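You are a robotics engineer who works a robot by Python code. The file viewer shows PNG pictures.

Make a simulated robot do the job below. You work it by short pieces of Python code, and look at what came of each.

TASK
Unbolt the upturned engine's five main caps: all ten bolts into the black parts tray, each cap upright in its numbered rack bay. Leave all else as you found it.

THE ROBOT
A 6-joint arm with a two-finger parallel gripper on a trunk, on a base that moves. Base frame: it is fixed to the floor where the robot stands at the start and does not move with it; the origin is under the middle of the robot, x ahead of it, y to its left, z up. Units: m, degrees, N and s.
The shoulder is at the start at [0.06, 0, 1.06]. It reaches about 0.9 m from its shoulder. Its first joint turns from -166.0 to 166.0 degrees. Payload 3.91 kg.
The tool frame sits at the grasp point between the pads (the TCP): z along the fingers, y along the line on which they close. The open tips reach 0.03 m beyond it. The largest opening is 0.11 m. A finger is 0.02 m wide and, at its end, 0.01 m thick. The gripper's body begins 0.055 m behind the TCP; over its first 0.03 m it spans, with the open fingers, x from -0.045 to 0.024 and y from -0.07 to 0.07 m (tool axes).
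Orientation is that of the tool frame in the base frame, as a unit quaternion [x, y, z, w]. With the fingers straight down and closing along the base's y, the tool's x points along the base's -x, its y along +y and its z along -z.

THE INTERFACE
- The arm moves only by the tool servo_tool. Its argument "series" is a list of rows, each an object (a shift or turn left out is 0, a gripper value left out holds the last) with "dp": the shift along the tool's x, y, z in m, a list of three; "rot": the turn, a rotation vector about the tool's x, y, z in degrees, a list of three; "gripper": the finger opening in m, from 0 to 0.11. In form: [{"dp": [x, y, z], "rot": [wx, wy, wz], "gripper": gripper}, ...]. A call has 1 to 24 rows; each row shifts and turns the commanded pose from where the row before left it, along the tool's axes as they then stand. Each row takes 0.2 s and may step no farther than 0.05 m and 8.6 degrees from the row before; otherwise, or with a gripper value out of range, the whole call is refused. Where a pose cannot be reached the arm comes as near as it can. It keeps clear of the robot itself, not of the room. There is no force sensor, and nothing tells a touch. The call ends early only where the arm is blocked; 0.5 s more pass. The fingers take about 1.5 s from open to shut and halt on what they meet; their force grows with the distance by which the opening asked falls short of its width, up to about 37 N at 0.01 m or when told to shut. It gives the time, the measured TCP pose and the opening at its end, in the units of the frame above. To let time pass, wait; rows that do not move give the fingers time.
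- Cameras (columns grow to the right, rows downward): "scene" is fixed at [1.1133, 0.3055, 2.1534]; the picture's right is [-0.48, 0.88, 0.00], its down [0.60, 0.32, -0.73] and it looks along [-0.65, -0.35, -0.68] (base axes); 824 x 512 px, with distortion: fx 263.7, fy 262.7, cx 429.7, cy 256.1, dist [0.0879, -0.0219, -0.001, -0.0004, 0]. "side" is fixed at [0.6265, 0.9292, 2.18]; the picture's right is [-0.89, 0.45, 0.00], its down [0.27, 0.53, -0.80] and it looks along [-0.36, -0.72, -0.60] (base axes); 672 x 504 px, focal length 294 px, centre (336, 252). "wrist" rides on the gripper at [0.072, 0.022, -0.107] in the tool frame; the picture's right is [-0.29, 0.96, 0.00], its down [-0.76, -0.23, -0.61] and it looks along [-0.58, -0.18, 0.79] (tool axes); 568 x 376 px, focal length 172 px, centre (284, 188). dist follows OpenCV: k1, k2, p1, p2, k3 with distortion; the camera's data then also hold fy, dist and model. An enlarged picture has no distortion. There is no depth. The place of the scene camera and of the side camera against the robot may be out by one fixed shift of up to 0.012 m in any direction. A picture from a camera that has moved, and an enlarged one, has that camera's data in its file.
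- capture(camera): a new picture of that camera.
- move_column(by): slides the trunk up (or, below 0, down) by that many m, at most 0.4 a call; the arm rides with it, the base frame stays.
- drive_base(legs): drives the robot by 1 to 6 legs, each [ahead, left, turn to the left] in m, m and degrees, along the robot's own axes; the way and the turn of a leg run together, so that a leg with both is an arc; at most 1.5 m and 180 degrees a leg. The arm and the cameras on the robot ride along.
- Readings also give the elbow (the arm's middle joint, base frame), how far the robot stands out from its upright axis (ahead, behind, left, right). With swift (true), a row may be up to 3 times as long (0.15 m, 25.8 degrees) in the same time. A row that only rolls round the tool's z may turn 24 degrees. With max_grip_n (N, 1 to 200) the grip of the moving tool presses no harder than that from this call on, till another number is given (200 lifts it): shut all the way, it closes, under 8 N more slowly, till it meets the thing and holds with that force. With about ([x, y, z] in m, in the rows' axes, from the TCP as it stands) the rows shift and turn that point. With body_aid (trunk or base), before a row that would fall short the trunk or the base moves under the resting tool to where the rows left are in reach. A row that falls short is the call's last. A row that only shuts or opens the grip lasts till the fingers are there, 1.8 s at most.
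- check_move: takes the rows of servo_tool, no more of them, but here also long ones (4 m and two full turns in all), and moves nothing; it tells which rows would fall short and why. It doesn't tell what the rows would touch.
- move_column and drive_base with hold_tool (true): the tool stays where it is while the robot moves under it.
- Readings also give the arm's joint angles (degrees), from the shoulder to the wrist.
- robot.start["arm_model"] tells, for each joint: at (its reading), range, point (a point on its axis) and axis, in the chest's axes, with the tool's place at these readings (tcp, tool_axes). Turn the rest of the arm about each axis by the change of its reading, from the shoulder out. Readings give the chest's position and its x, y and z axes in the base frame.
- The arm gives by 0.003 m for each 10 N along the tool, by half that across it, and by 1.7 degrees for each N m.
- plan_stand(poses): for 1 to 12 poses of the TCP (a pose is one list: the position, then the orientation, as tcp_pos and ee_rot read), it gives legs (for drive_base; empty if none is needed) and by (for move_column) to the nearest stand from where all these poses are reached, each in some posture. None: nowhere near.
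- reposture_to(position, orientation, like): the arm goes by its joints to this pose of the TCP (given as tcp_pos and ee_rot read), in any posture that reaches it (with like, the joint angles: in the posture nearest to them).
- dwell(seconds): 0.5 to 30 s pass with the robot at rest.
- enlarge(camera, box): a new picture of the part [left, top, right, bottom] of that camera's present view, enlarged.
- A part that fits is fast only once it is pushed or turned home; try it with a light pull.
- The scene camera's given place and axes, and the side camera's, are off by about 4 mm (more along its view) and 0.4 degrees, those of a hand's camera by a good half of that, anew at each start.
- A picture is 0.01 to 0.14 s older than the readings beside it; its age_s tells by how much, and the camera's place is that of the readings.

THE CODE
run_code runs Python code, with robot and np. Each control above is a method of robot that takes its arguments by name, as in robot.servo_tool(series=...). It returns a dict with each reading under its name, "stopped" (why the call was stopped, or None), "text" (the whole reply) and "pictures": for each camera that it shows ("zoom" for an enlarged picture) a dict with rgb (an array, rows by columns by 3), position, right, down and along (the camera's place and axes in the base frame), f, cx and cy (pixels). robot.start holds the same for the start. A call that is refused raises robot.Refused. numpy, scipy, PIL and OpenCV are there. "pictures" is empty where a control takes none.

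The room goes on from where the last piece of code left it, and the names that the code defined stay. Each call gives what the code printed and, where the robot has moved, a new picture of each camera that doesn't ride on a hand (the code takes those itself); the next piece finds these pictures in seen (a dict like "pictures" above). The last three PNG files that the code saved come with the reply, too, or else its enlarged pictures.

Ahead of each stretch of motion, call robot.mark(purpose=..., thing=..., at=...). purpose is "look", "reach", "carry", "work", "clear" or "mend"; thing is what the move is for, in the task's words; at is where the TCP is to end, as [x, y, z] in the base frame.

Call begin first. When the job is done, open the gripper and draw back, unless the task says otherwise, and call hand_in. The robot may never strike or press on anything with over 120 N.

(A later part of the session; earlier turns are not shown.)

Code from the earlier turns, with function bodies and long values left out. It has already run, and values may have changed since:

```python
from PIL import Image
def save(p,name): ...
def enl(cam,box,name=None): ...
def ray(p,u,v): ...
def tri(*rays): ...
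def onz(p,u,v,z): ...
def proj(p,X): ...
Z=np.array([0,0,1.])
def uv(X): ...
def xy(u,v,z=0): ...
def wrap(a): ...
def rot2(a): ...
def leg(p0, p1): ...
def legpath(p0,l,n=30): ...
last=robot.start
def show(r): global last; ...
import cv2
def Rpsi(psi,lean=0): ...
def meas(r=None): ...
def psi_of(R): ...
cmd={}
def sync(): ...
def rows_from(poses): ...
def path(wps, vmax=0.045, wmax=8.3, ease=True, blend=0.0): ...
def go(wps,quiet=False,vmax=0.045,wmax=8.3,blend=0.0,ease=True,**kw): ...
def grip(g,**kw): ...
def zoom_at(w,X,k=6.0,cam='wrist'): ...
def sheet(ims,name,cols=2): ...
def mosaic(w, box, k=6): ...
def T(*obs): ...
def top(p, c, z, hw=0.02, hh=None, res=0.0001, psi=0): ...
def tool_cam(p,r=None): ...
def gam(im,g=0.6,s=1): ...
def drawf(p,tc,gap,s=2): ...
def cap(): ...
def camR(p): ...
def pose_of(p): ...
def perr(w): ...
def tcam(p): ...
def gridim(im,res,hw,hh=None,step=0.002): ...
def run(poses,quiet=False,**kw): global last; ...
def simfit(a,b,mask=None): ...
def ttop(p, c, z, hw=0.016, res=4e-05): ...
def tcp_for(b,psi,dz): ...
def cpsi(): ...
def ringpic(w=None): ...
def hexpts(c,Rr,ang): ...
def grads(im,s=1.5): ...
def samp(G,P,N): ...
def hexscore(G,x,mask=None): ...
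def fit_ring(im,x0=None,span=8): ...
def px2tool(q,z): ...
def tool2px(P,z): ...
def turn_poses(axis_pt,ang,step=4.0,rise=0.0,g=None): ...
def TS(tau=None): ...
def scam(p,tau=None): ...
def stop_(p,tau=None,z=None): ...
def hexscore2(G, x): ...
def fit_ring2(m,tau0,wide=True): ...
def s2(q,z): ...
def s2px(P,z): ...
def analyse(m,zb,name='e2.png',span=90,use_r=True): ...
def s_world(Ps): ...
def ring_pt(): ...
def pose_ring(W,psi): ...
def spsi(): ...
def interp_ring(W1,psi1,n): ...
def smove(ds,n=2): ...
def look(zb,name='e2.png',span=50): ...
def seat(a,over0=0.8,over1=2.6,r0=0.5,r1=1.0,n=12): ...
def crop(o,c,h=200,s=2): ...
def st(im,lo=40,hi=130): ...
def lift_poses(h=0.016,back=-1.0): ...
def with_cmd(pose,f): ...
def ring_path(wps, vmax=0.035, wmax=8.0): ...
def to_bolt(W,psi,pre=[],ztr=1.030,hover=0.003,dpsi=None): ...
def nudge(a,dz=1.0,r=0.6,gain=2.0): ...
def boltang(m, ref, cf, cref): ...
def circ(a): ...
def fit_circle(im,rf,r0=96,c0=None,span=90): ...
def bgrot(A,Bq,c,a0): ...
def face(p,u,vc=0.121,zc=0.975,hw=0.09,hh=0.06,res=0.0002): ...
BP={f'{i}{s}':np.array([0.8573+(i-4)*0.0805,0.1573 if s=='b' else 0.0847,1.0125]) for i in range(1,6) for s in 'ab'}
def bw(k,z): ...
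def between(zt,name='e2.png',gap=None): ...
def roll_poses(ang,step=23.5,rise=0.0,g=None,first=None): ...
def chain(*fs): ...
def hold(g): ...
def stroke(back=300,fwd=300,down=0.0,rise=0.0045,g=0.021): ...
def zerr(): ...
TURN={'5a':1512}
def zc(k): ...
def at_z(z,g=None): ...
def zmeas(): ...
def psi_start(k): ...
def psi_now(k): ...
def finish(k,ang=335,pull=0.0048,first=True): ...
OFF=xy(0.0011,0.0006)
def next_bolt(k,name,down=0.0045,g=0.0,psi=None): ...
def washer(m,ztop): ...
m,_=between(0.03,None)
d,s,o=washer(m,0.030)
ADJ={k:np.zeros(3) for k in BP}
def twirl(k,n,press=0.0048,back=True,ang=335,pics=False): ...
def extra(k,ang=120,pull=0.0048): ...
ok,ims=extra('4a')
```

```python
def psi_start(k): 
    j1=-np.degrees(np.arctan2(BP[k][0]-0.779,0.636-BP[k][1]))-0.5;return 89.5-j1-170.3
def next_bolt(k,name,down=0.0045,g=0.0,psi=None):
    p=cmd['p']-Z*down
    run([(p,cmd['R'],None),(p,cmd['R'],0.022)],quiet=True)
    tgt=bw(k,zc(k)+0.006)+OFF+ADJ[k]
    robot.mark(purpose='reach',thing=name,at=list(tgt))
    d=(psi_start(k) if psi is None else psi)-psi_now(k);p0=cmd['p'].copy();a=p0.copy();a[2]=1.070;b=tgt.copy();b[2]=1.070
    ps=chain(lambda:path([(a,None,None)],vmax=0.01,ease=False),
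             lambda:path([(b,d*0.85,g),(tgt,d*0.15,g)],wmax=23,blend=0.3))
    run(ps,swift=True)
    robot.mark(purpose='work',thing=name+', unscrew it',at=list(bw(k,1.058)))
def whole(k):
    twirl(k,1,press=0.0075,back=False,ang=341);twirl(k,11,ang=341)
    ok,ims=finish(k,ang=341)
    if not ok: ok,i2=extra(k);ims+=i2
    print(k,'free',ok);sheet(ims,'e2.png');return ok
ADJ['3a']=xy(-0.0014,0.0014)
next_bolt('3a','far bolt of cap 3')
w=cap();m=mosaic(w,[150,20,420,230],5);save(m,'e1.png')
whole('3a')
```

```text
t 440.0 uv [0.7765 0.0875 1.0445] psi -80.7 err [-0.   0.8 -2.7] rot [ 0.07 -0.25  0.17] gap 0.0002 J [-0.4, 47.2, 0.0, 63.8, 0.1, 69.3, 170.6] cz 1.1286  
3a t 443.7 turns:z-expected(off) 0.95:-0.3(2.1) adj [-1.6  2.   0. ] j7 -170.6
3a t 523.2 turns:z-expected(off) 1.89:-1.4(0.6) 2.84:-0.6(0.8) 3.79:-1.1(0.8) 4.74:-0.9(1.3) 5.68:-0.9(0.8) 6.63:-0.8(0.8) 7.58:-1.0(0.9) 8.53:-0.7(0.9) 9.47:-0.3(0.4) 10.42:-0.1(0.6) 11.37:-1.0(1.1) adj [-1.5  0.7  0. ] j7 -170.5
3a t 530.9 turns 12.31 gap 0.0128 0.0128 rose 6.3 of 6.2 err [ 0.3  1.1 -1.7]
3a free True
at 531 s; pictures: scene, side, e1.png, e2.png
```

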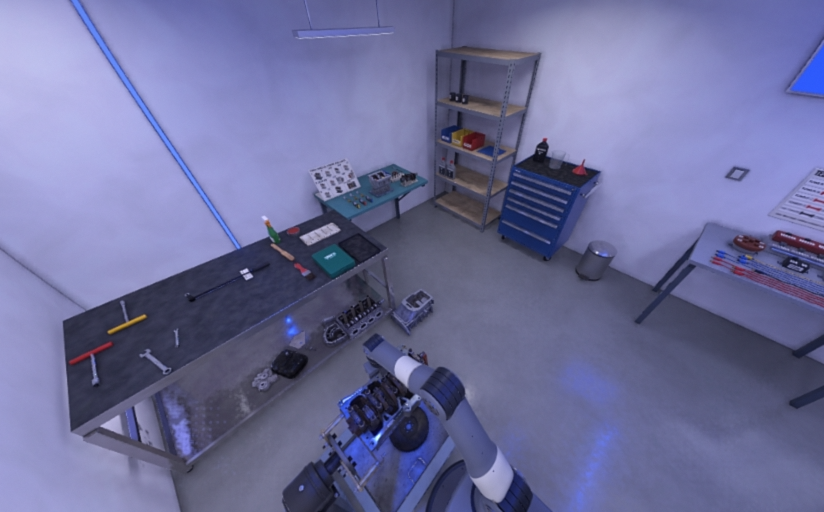

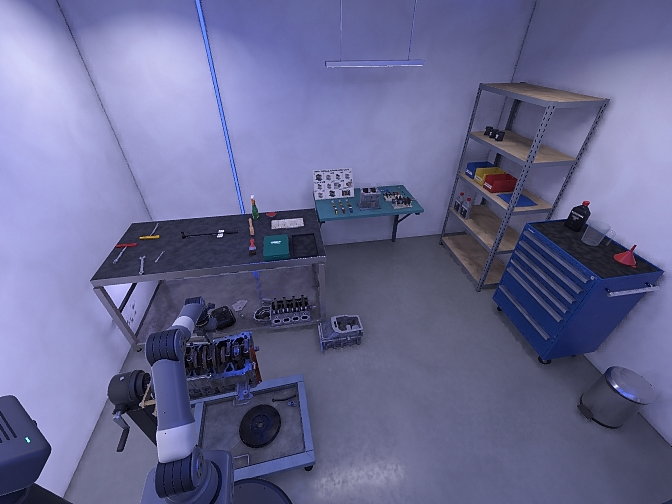

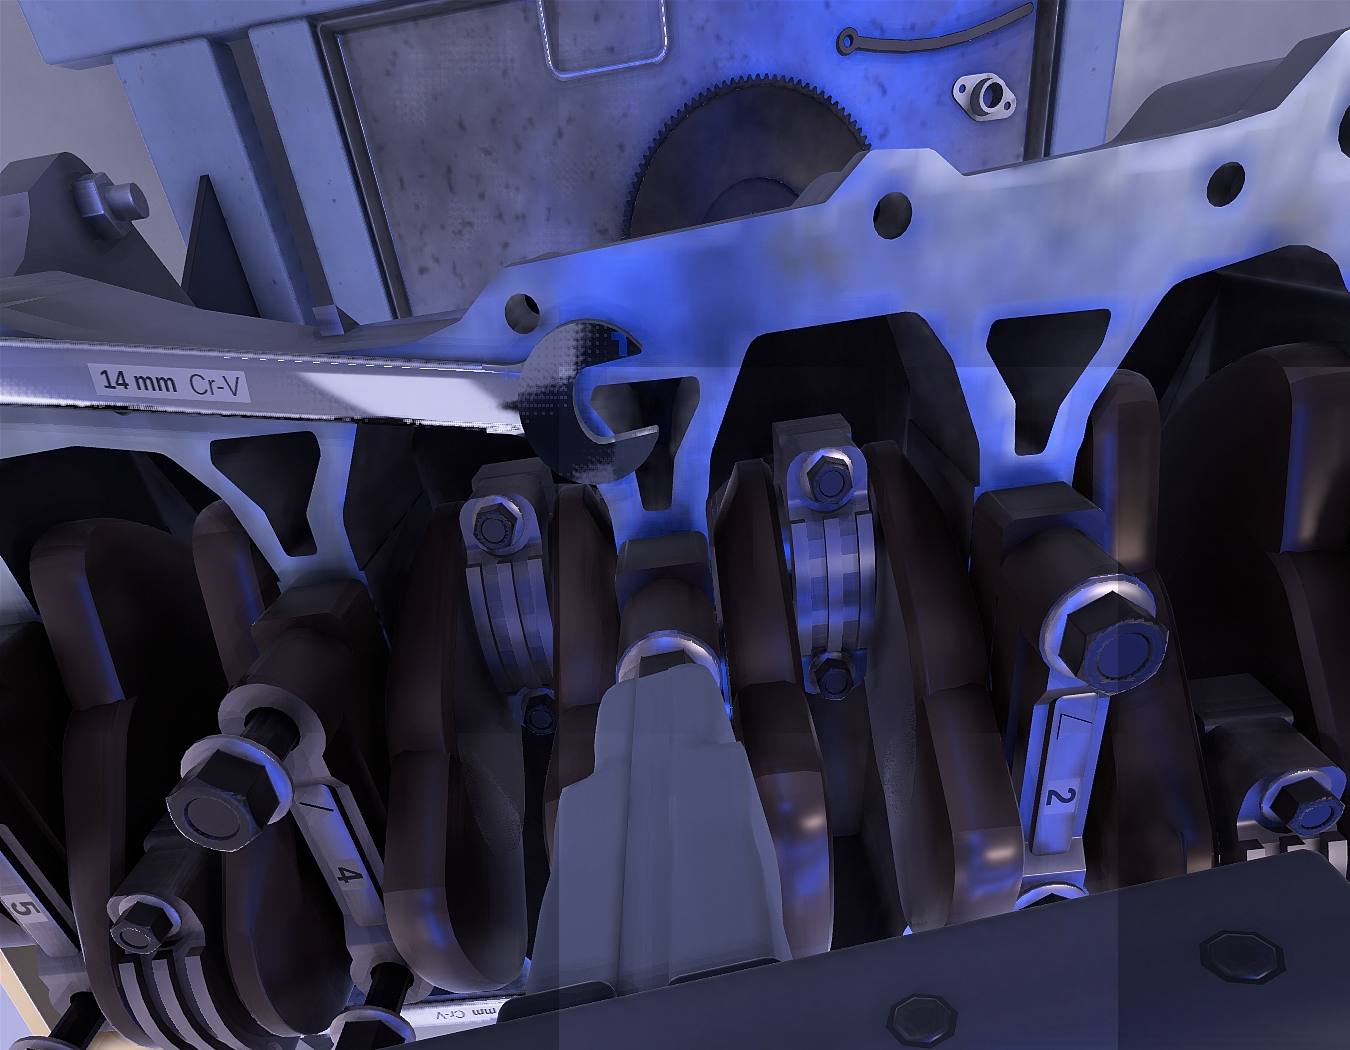

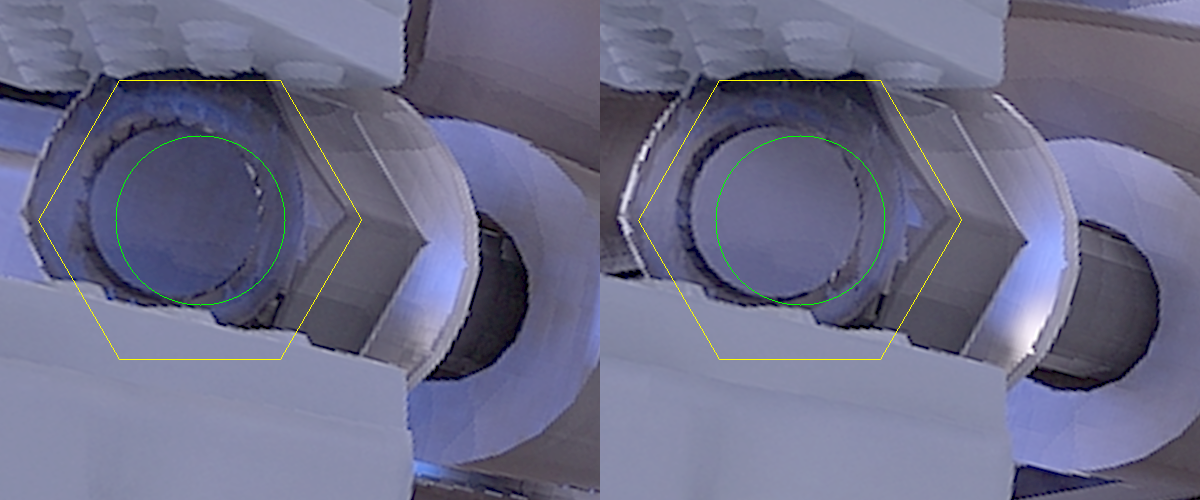

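```python
def next_bolt(k,name,down=0.0045,g=0.0,psi=None):
    p=cmd['p']-Z*down
    run([(p,cmd['R'],None),(p,cmd['R'],0.022)],quiet=True)
    tgt=bw(k,zc(k)+0.006)+OFF+ADJ[k]
    robot.mark(purpose='reach',thing=name,at=list(tgt))
    d=(psi_start(k) if psi is None else psi)-psi_now(k);p0=cmd['p'].copy();a=p0.copy();a[2]=1.070;b=tgt.copy();b[2]=1.070;c=tgt.copy();c[2]=1.060
    ps=chain(lambda:path([(a,None,None)],vmax=0.01,ease=False),
             lambda:path([(b,d*0.85,g),(c,d*0.15,g)],wmax=23,blend=0.3),
             lambda:path([(tgt,None,g)],vmax=0.007,ease=False))
    run(ps,swift=True)
    robot.mark(purpose='work',thing=name+', unscrew it',at=list(bw(k,1.058)))
ADJ['3b']=xy(-0.0012,0.0003)
next_bolt('3b','near bolt of cap 3')
zt=zmeas()-zc('3b')+0.030+0.0005;m,im=between(zt,None);d,s,o=washer(m,zt);print(zt,d,s,uv(cmd['R']@np.array([d[0],d[1],0])));Image.fromarray(o).save('e2.png')
w=cap();m=mosaic(w,[200,80,380,230],6);save(m,'e1.png')
```

```text
t 536.0 uv [0.7772 0.1596 1.0454] psi -80.5 err [ 0.5  1.4 -1.8] rot [ 0.07 -0.41 -0.03] gap 0.0001 J [-0.4, 37.2, 0.0, 81.3, 0.1, 61.8, 170.4] cz 1.13  
0.03454188780119363 [ 0.0002 -0.0001] 0.2941908376714179 [ 0.0002 -0.0002 -0.    ]
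at 536 s; pictures: scene, side, e2.png, e1.png
```

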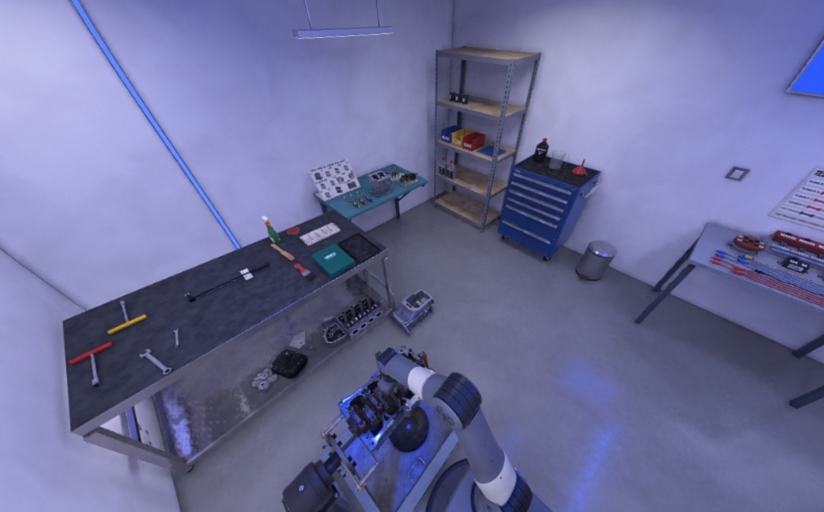

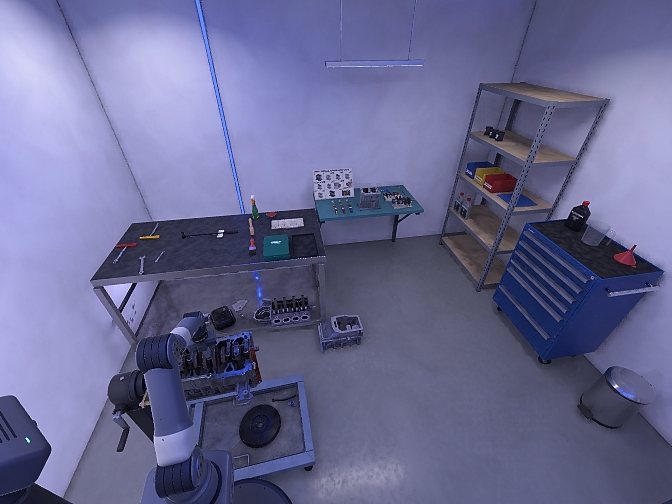

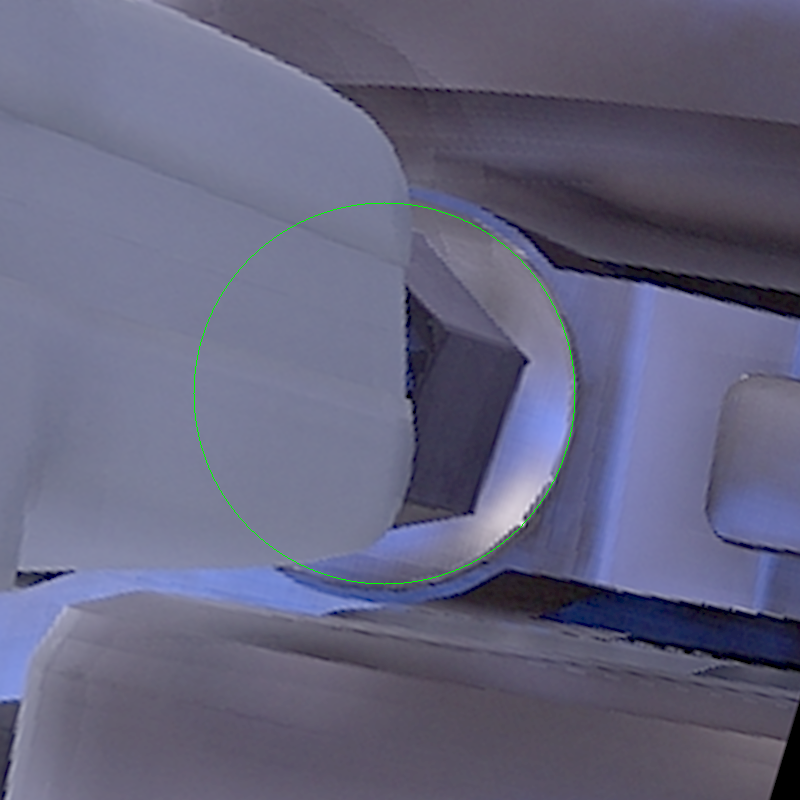

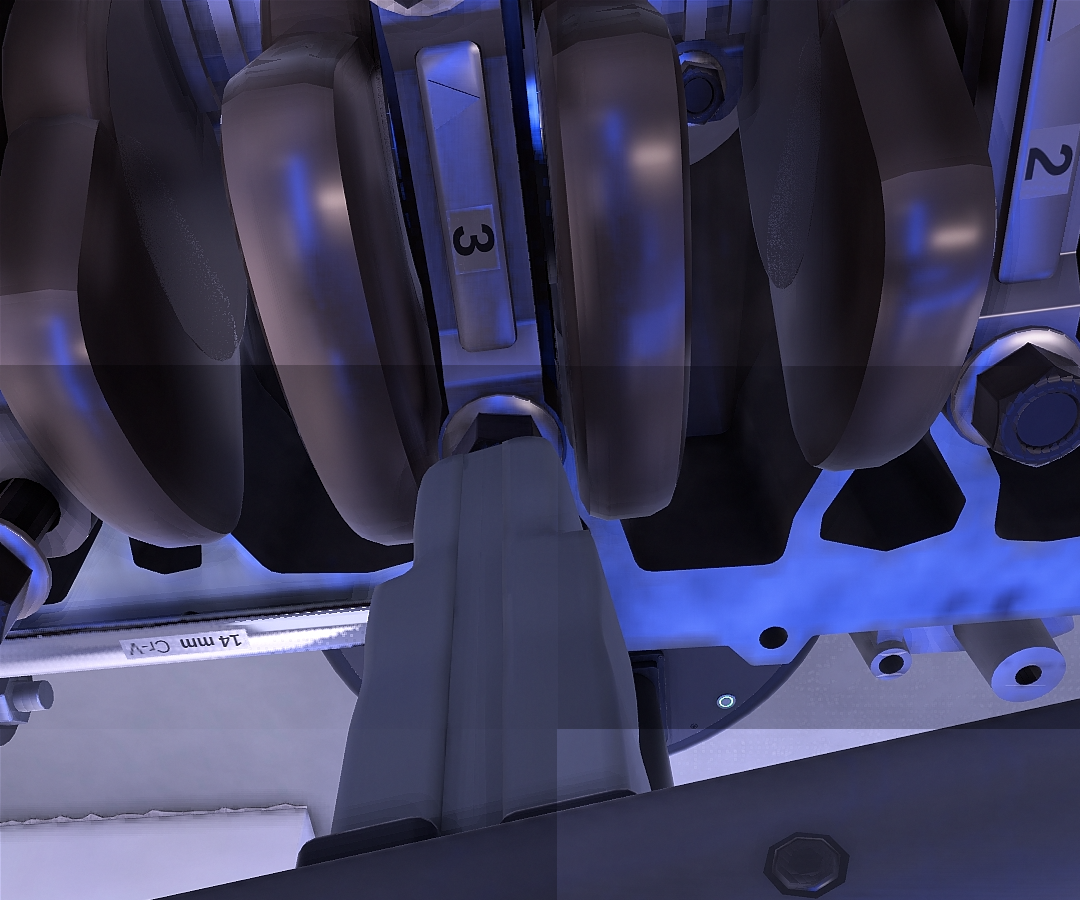

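```python
i0=im[180:680,400:]
ims=twirl('3b',1,press=0.007,back=False,ang=341,pics=True);ims+=twirl('3b',1,ang=341,pics=True);sheet([i0]+ims,'e2.png',3)
```

```text
3b t 539.8 turns:z-expected(off) 0.95:-0.6(1.5) adj [-1.5  0.6  0. ] j7 -170.5
3b t 547.0 turns:z-expected(off) 1.89:-0.9(1.5) adj [-1.1  0.4  0. ] j7 -170.3
at 547 s; pictures: scene, side, e2.png
```

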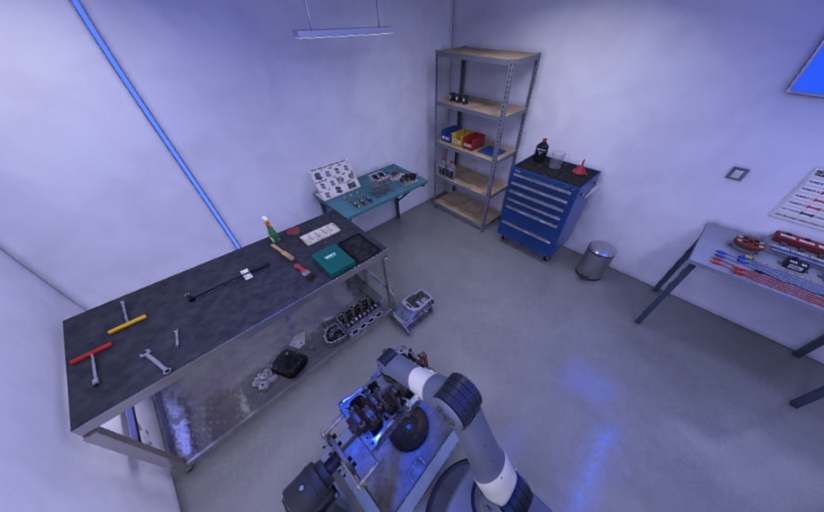

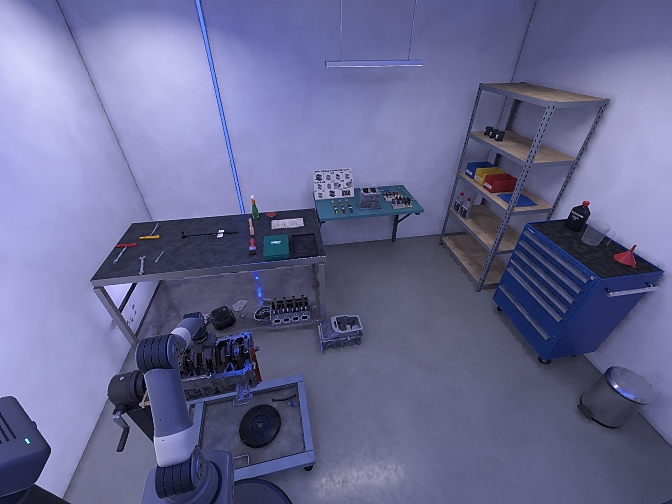

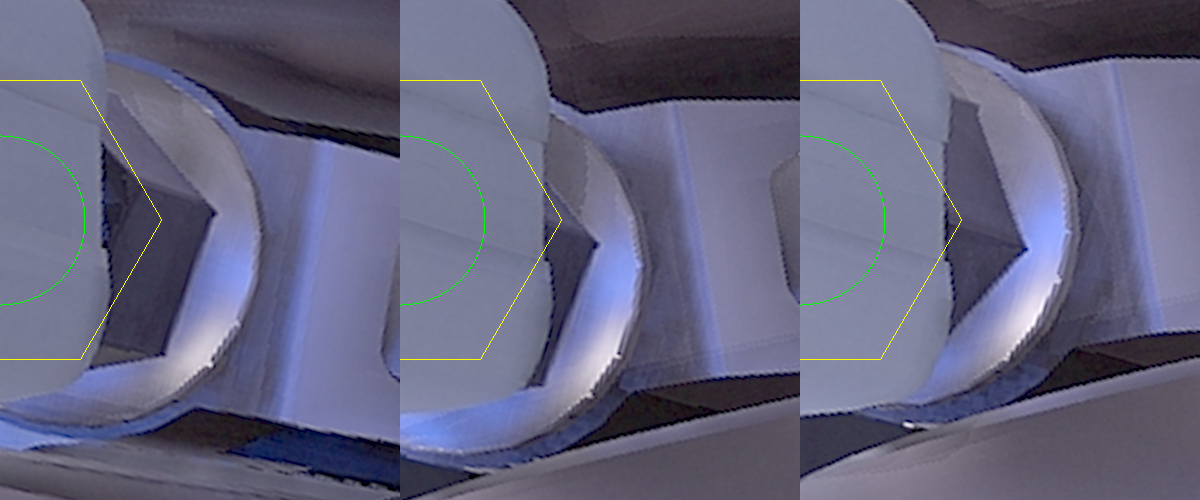

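```python
def finish(k,ang=341,pull=0.0048,depth=0.0055):
    zg=zc(k)-depth
    run(chain(lambda:at_z(zc(k)+0.004),lambda:roll_poses(-ang,23.95,g=0.022),lambda:at_z(zg),lambda:hold(0.0)),quiet=True)
    z0=zmeas();c0=cmd['p'][2];g=last['finger_gap'];i0=between(0.0235,None)[1][180:680,200:]
    run(roll_poses(ang,23.95,0.0014+pull),quiet=True);TURN[k]+=ang
    z1=zmeas();i1=between(0.0235,None)[1][180:680,200:]
    print(k,'t',last['time'],'turns %.2f'%(TURN[k]/360),'gap',g,last['finger_gap'],'rose %.1f of %.1f'%((z1-z0)*1000,(cmd['p'][2]-c0)*1000),'err',(uv(meas()[0]-cmd['p'])*1000).round(1))
    return (z1-z0)>0.0038,[i0,i1]
twirl('3b',10,ang=341)
ok,ims=finish('3b',depth=0.004);print(ok);sheet(ims,'e2.png')
```

```text
3b t 619.8 turns:z-expected(off) 2.84:-0.9(1.3) 3.79:-0.8(1.1) 4.74:+0.0(0.1) 5.68:-1.1(0.5) 6.63:-0.6(1.2) 7.58:-1.0(0.3) 8.53:-0.3(0.9) 9.47:-0.8(1.0) 10.42:-0.7(1.4) 11.37:+0.3(0.6) adj [0.5 0.4 0. ] j7 -169.9
3b t 627.6 turns 12.31 gap 0.0132 0.0131 rose 5.8 of 6.2 err [-0.   2.6 -0.9]
True
at 628 s; pictures: scene, side, e2.png
```

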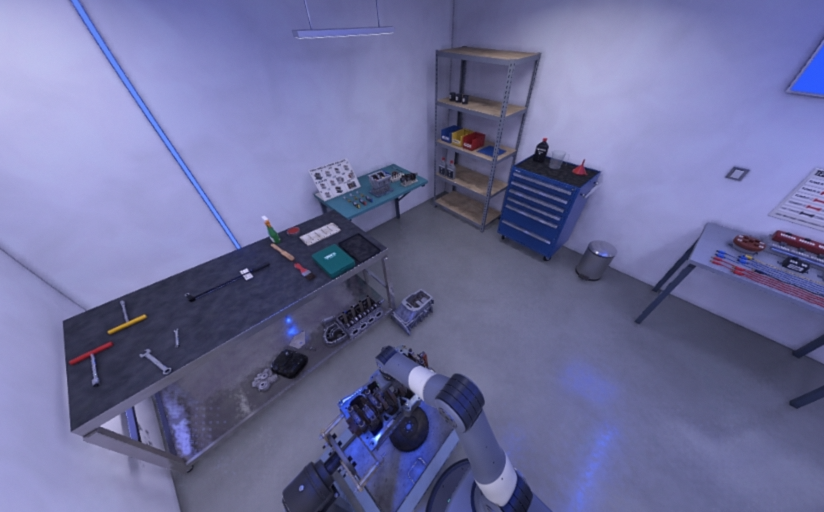

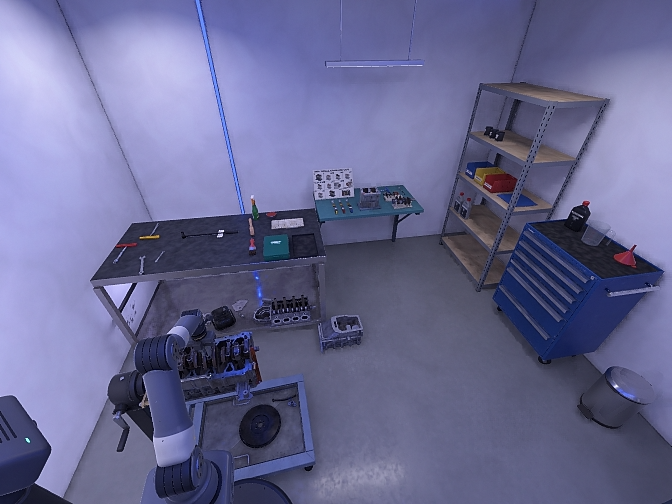

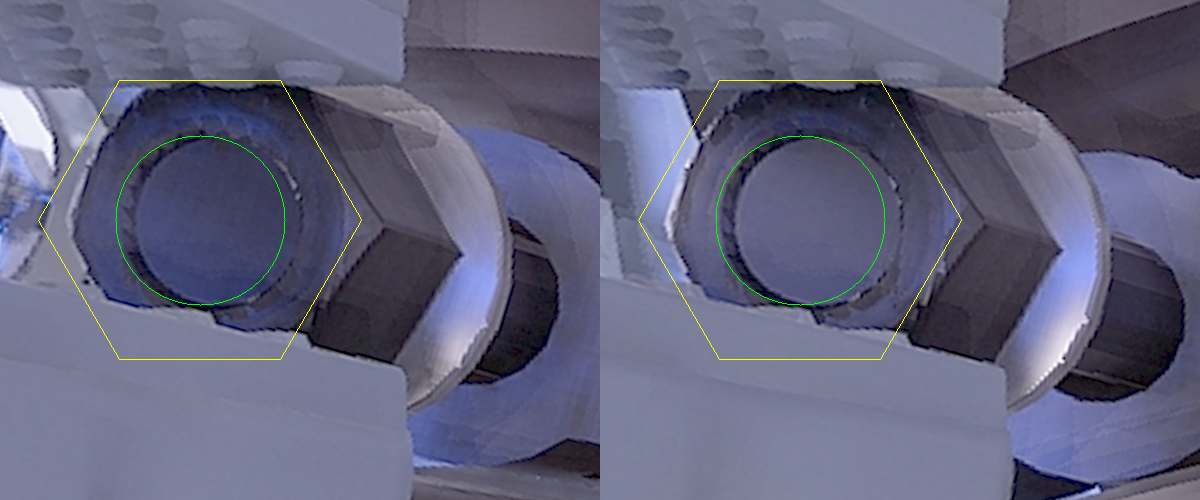

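```python
ADJ['2b']=xy(-0.0008,0.0004)
next_bolt('2b','near bolt of cap 2')
whole('2b')
```

```text
t 632.9 uv [0.695 0.159 1.047] psi -90.0 err [-1.6  0.7 -0.2] rot [ 0.14 -0.18 -0.05] gap 0.0 J [9.3, 38.0, 0.0, 79.7, 0.1, 62.4, 170.2] cz 1.13  
2b t 636.4 turns:z-expected(off) 0.95:-0.5(0.4) adj [-0.7  0.5  0. ] j7 -170.9
2b t 716.6 turns:z-expected(off) 1.89:-1.0(2.1) 2.84:-0.5(1.1) 3.79:-1.1(0.5) 4.74:-0.8(1.4) 5.68:-0.9(0.3) 6.63:-1.0(0.7) 7.58:-1.3(1.3) 8.53:-0.8(1.2) 9.47:-1.1(1.5) 10.42:-0.3(1.8) 11.37:-0.8(0.2) adj [2.1 1.1 0. ] j7 -170.4
2b t 724.3 turns 12.31 gap 0.0143 0.0129 rose 6.6 of 6.2 err [-1.3 -0.1  0.2]
2b free True
at 724 s; pictures: scene, side, e2.png
```

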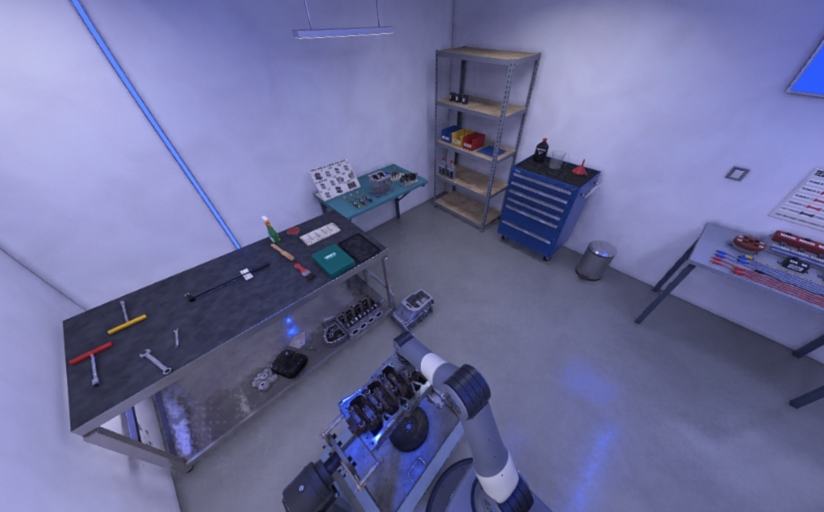

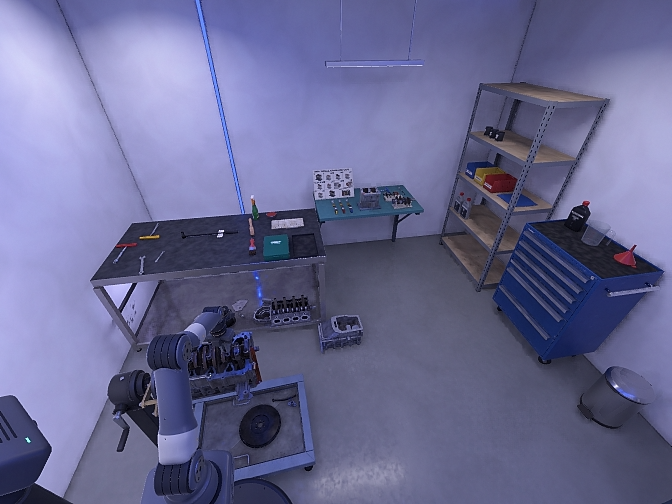

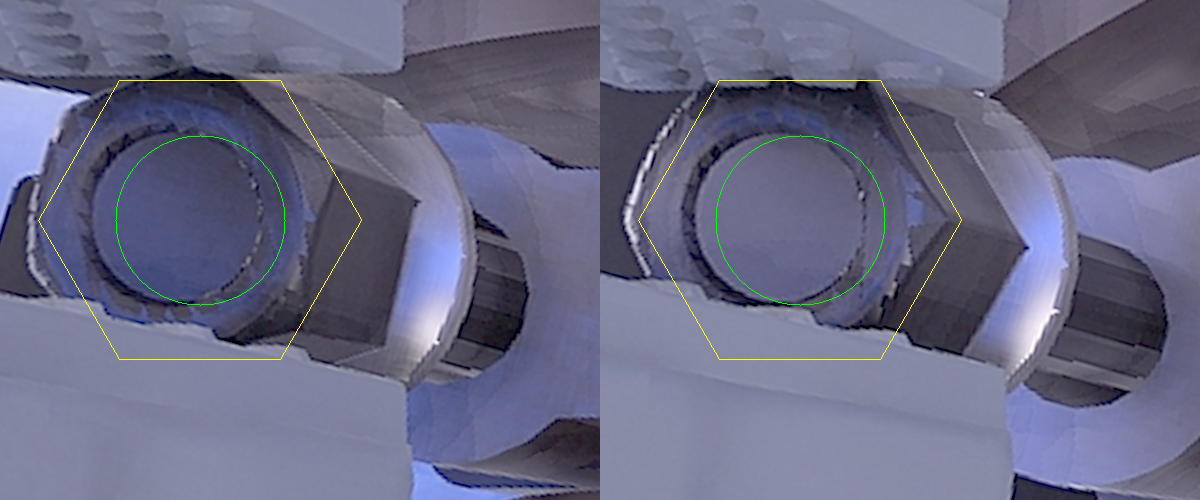

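```python
ADJ['2a']=xy(0.0,0.0012)
next_bolt('2a','far bolt of cap 2')
whole('2a')
```

```text
t 729.6 uv [0.6949 0.088  1.0468] psi -89.1 err [-2.5  1.5 -0.4] rot [-0.02 -0.16  0.23] gap 0.0 J [8.1, 47.6, 0.0, 62.5, 0.0, 69.9, 170.4] cz 1.1296  
2a t 733.3 turns:z-expected(off) 0.95:-0.2(0.7) adj [0.  1.4 0. ] j7 -170.7
2a t 813.2 turns:z-expected(off) 1.89:-0.5(1.4) 2.84:-0.5(1.7) 3.79:-0.7(0.6) 4.74:-0.5(0.3) 5.68:-0.1(1.5) 6.63:-0.2(1.2) 7.58:-0.5(0.8) 8.53:-0.3(1.6) 9.47:-1.2(1.1) 10.42:-0.8(0.2) 11.37:-1.0(0.9) adj [2.3 1.7 0. ] j7 -170.4
2a t 820.9 turns 12.31 gap 0.013 0.0129 rose 1.9 of 6.2 err [-3.1  1.3 -2.7]
2a t 825.1 turns 12.65 gap 0.0129 rose 5.2 of 5.3 err [-4.4  0.4 -0.2]
2a free True
at 825 s; pictures: scene, side, e2.png
```

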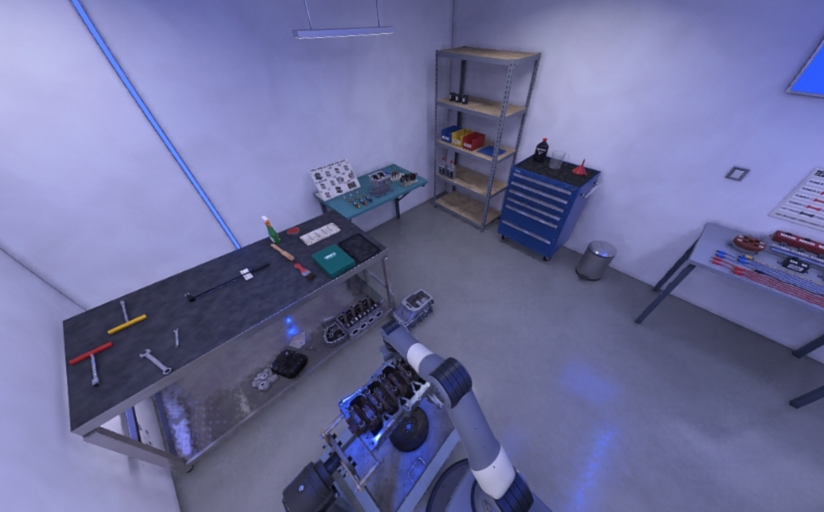

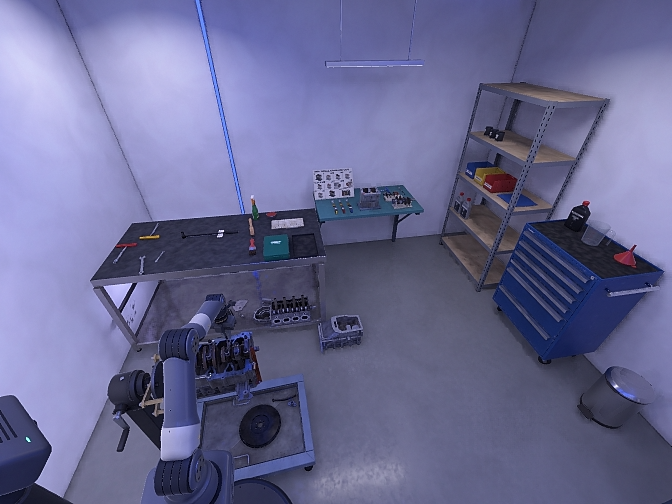

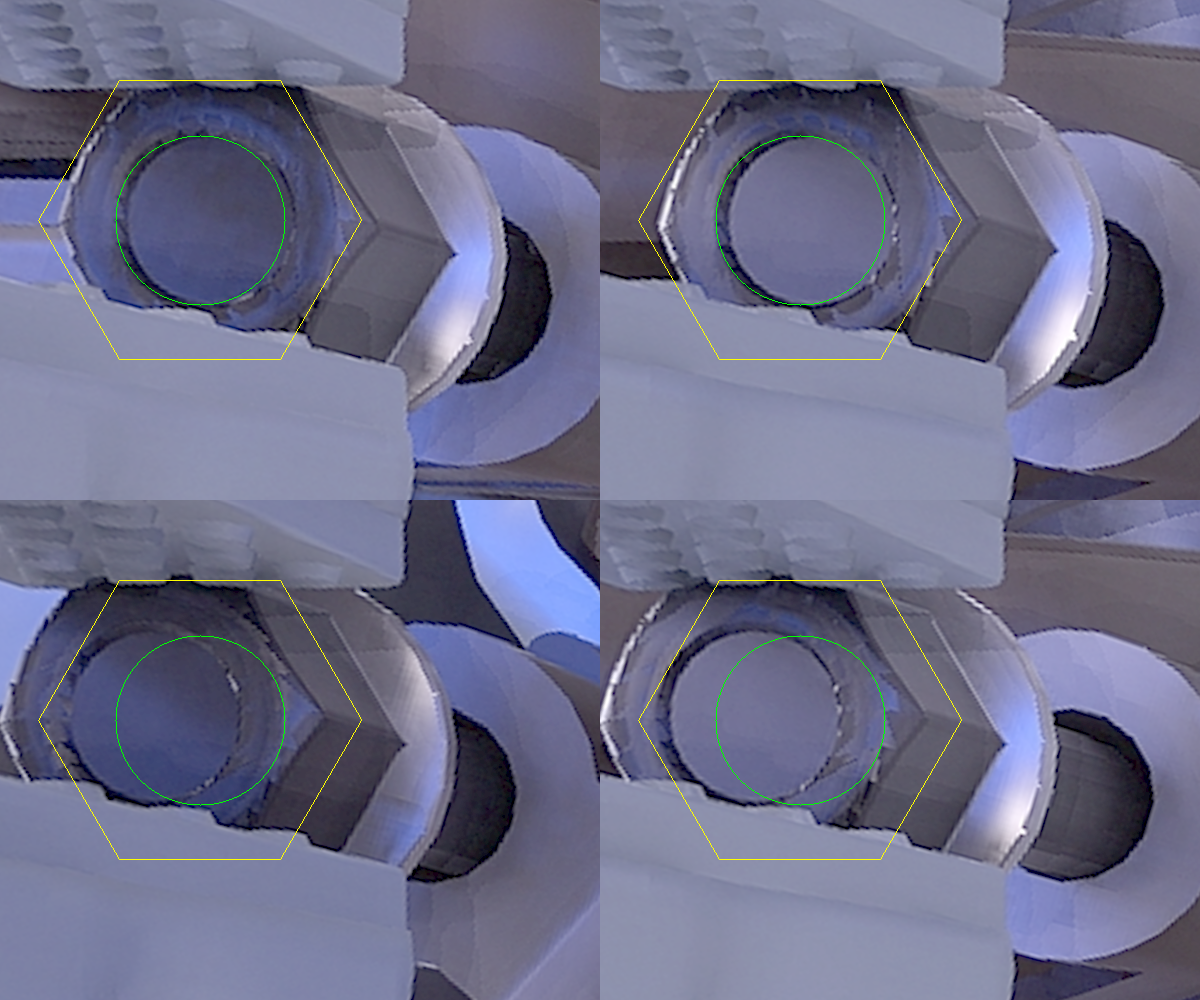

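```python
def resync(gain=1.0,zgain=None):
    pm=0.5*(pose_of(cap())[0]+meas()[0]);e=pm-cmd['p'];g=np.array([gain,gain,gain if zgain is None else zgain])
    cmd['p']=cmd['p']+g*e;return (uv(e)*1000).round(1)
print(resync(0.85,0.0))
BP={f'{i}{s}':np.array([0.8567+(i-4)*0.0802,0.159 if s=='b' else 0.0868,1.0125]) for i in range(1,6) for s in 'ab'}
OFF=np.zeros(3);ADJ={k:np.zeros(3) for k in BP}
next_bolt('1a','far bolt of cap 1')
whole('1a')
```

```text
[-4.2  0.1 -0.1]
t 830.4 uv [0.6171 0.0873 1.0468] psi -97.0 err [ 1.   0.5 -0.4] rot [ 0.07 -0.09  0.2 ] gap 0.0 J [15.8, 50.3, 0.0, 57.7, 0.0, 72.0, 170.7] cz 1.1306  
1a t 834.2 turns:z-expected(off) 0.95:-1.3(1.6) adj [-0.3  0.4  0. ] j7 -170.3
1a t 914.2 turns:z-expected(off) 1.89:-1.2(1.0) 2.84:-0.1(0.9) 3.79:-1.1(1.1) 4.74:-1.5(1.5) 5.68:-1.5(0.4) 6.63:-0.2(0.8) 7.58:-1.4(0.7) 8.53:-0.9(0.3) 9.47:-0.6(0.5) 10.42:-0.2(0.2) 11.37:-1.0(0.6) adj [ 0.9 -0.8  0. ] j7 -170.2
1a t 921.9 turns 12.31 gap 0.0133 0.0132 rose 1.9 of 6.2 err [-0.2  1.6 -2.1]
1a t 926.4 turns 12.65 gap 0.0132 rose 5.0 of 5.3 err [-0.6  1.7  1.5]
1a free True
at 926 s; pictures: scene, side, e2.png
```

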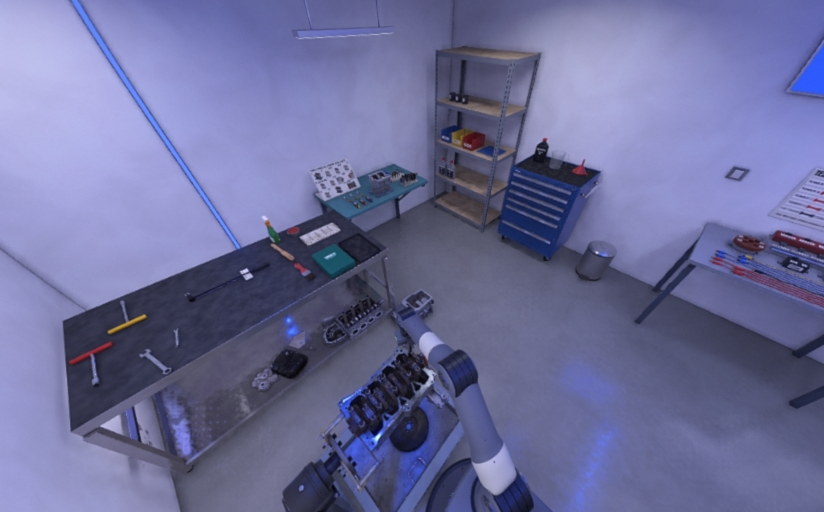

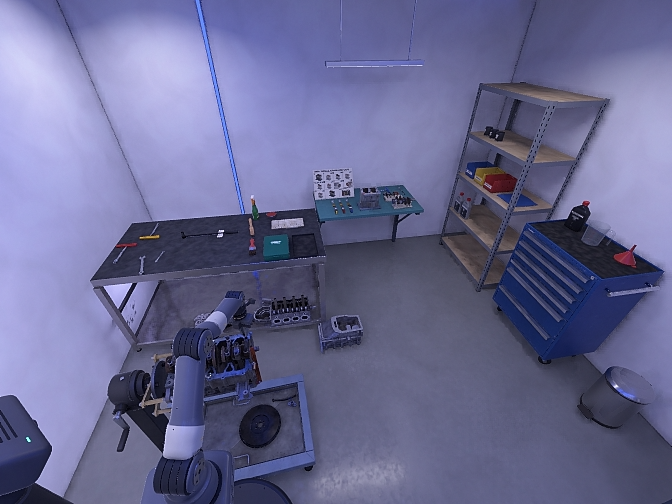

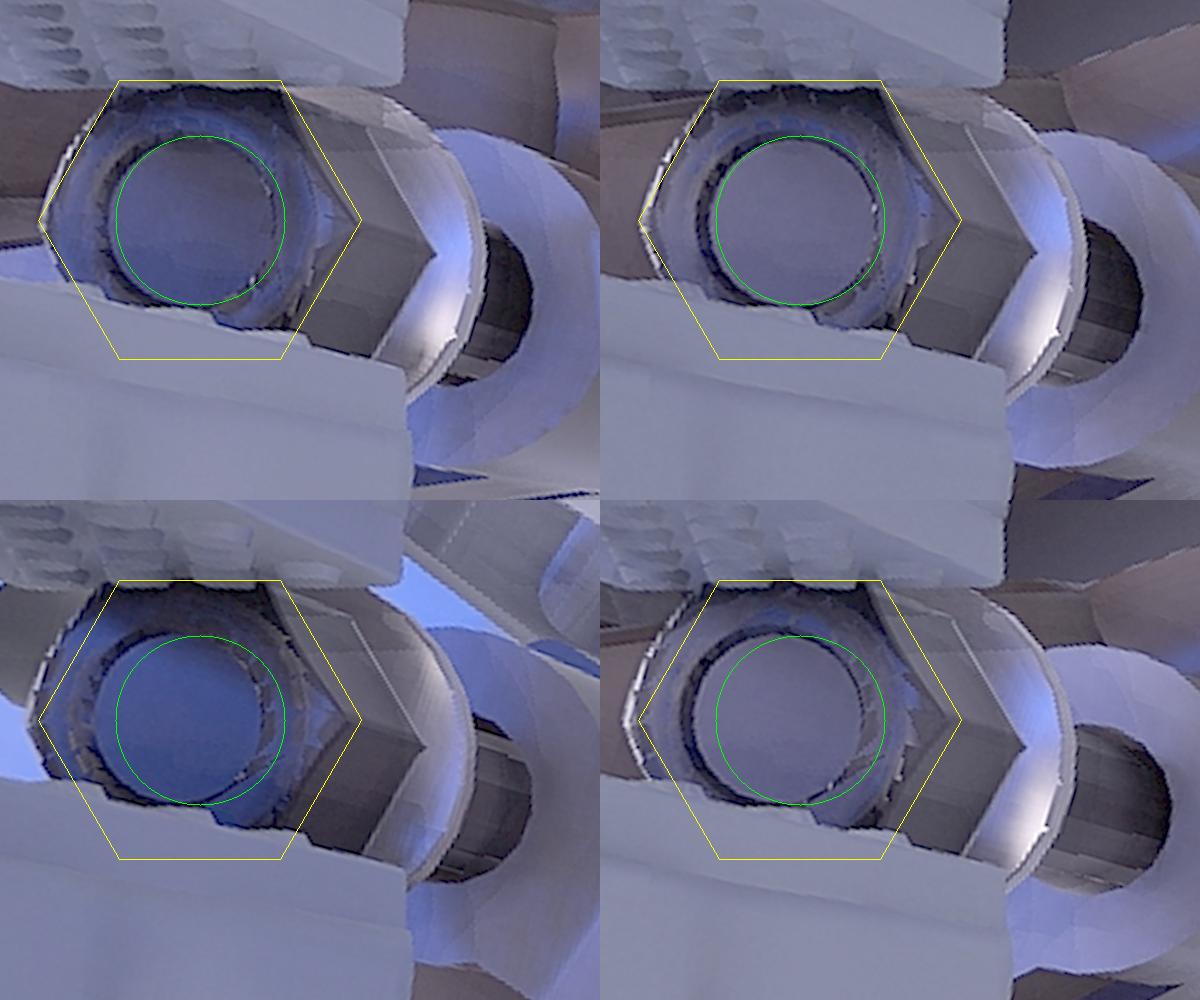

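```python
print(resync(0.6,1.0))
next_bolt('1b','near bolt of cap 1')
k='1b'
twirl(k,1,press=0.0075,back=False,ang=341);twirl(k,11,press=0.0058,ang=341)
ok,ims=finish(k,ang=341)
if not ok: ok,i2=extra(k);ims+=i2
print(k,'free',ok);sheet(ims,'e2.png')
```

```text
[-0.9  2.1  0.9]
t 931.5 uv [0.6167 0.1594 1.0494] psi -99.7 err [0.6 0.4 2.2] rot [-0.03 -0.16  0.5 ] gap 0.0001 J [18.2, 40.3, 0.0, 75.3, 0.0, 64.5, 170.9] cz 1.1306  
1b t 935.2 turns:z-expected(off) 0.95:-0.4(1.2) adj [-0.3  0.2  0. ] j7 -170.4
1b t 1014.9 turns:z-expected(off) 1.89:-0.5(0.8) 2.84:-0.3(0.6) 3.79:-0.8(0.7) 4.74:-0.1(1.7) 5.68:-0.4(0.6) 6.63:-1.7(0.8) 7.58:+0.2(0.6) 8.53:-0.8(0.2) 9.47:-0.9(0.8) 10.42:-1.5(0.7) 11.37:-0.8(1.0) adj [0.2 0.4 0. ] j7 -169.7
1b t 1023.1 turns 12.31 gap 0.013 0.0 rose 4.7 of 6.2 err [ 1.5 -0.2  1.3]
1b free True
at 1023 s; pictures: scene, side, e2.png
```

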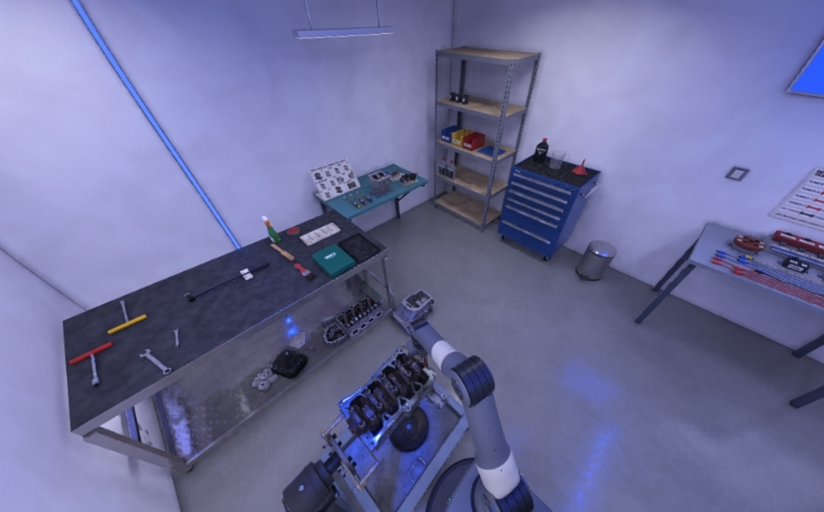

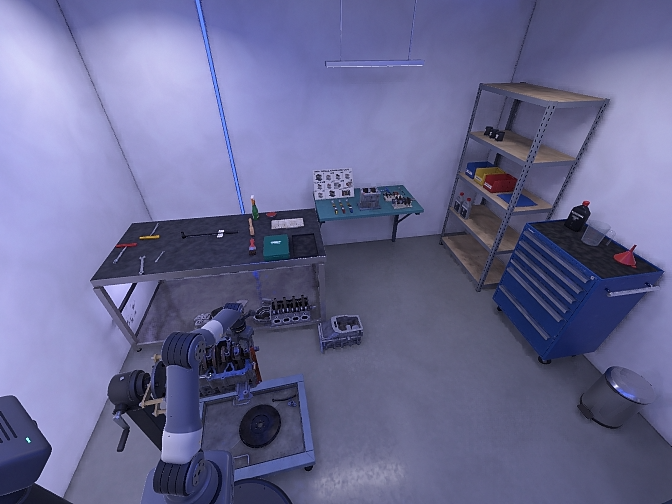

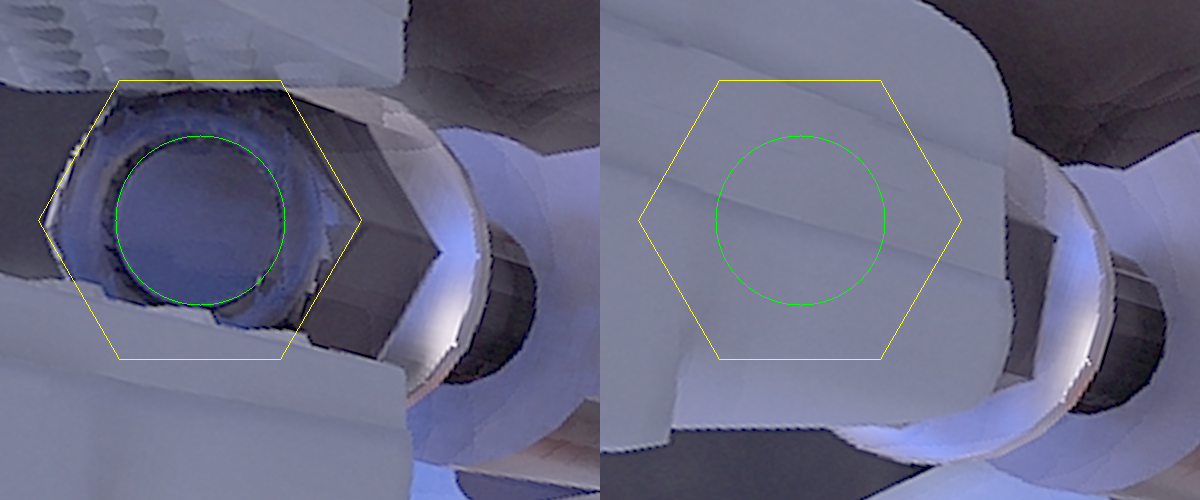

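```python
print(resync(0.8,1.0), uv(cmd['p']))
robot.mark(purpose='mend',thing='near bolt of cap 1, last turn',at=list(bw('1b',1.058)))
k='1b';zg=zc(k)-0.0075
run(chain(lambda:at_z(cmd['p'][2]+0.002,0.022),lambda:roll_poses(-220,23.95),lambda:[(bw(k,zg),cmd['R'],None)],lambda:hold(0.0)))
z0=zmeas();i0=between(0.0235,None)[1][180:680,200:]
run(roll_poses(200,23.95,0.0055));z1=zmeas();i1=between(0.0235,None)[1][180:680,200:];print((z1-z0)*1000);sheet([i0,i1],'e2.png')
```

```text
[2.1 0.3 1. ] [0.6178 0.1595 1.0599]
t 1026.3 uv [0.6155 0.159  1.0513] psi 21.3 err [-0.6 -0.  -0.4] rot [0.33 0.25 0.56] gap 0.0128 J [18.1, 40.4, 0.0, 74.8, -0.2, 65.3, 50.4] cz 1.1289  
t 1028.6 uv [0.615  0.1605 1.0586] psi -138.2 err [-1.1  1.5  1.4] rot [-0.33 -0.08  0.01] gap 0.0127 J [18.2, 39.7, 0.0, 74.6, -0.2, 66.0, -150.4] cz 1.1289  
6.852802917383327
at 1029 s; pictures: scene, side, e2.png
```

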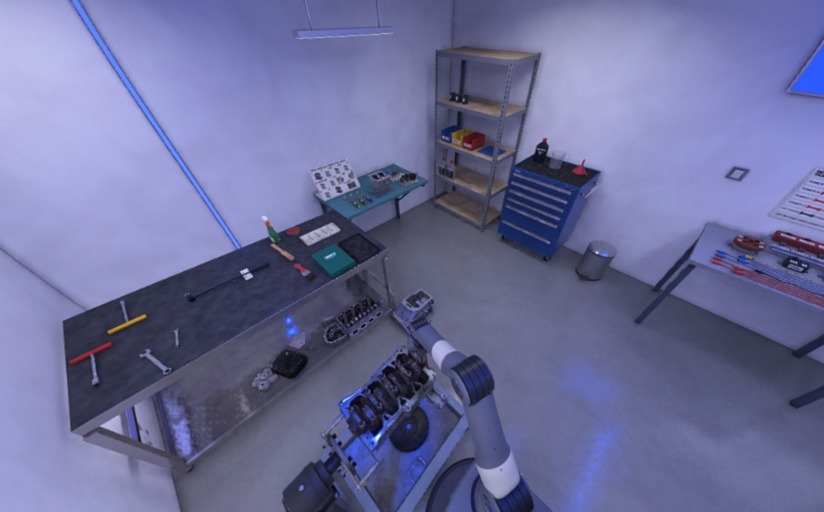

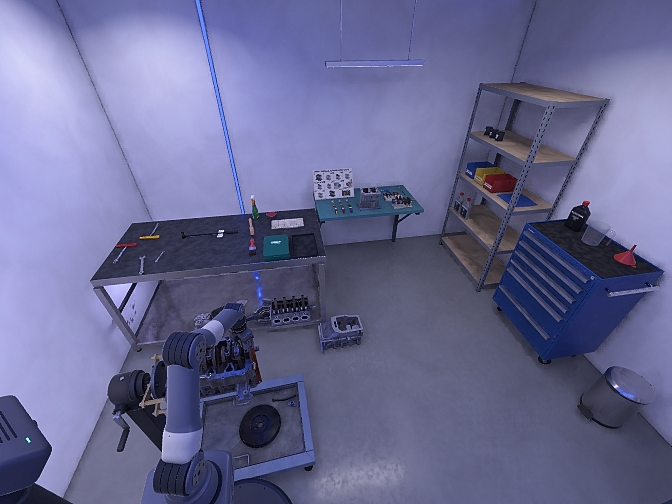

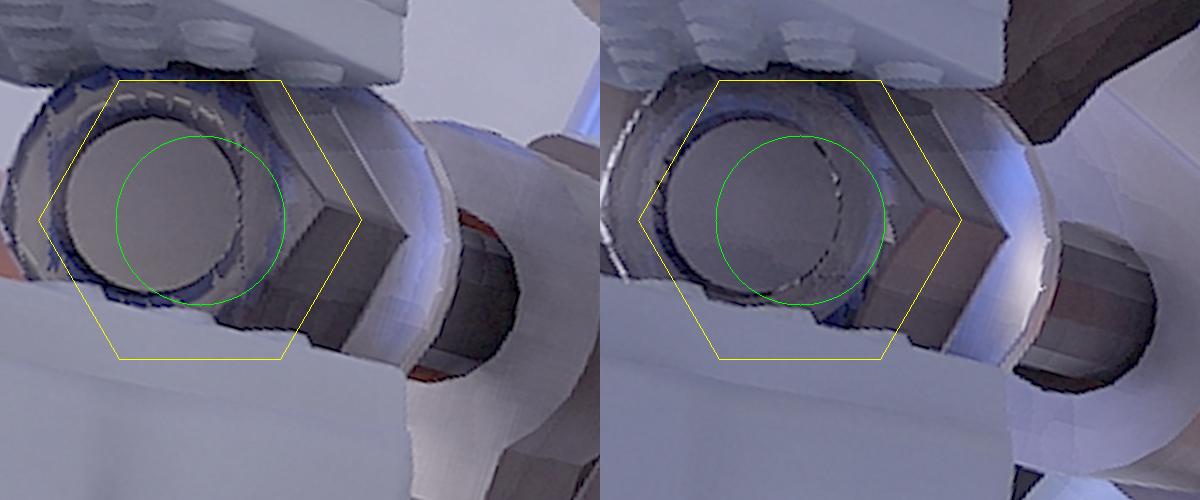

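```python
ka=enl('side',[300,290,380,360],'e1.png')
kb=enl('scene',[345,180,445,300],'e2.png')
kc=enl('side',[280,195,370,300],'e3.png')
```

```text
at 1029 s; pictures: e1.png, e2.png, e3.png
```

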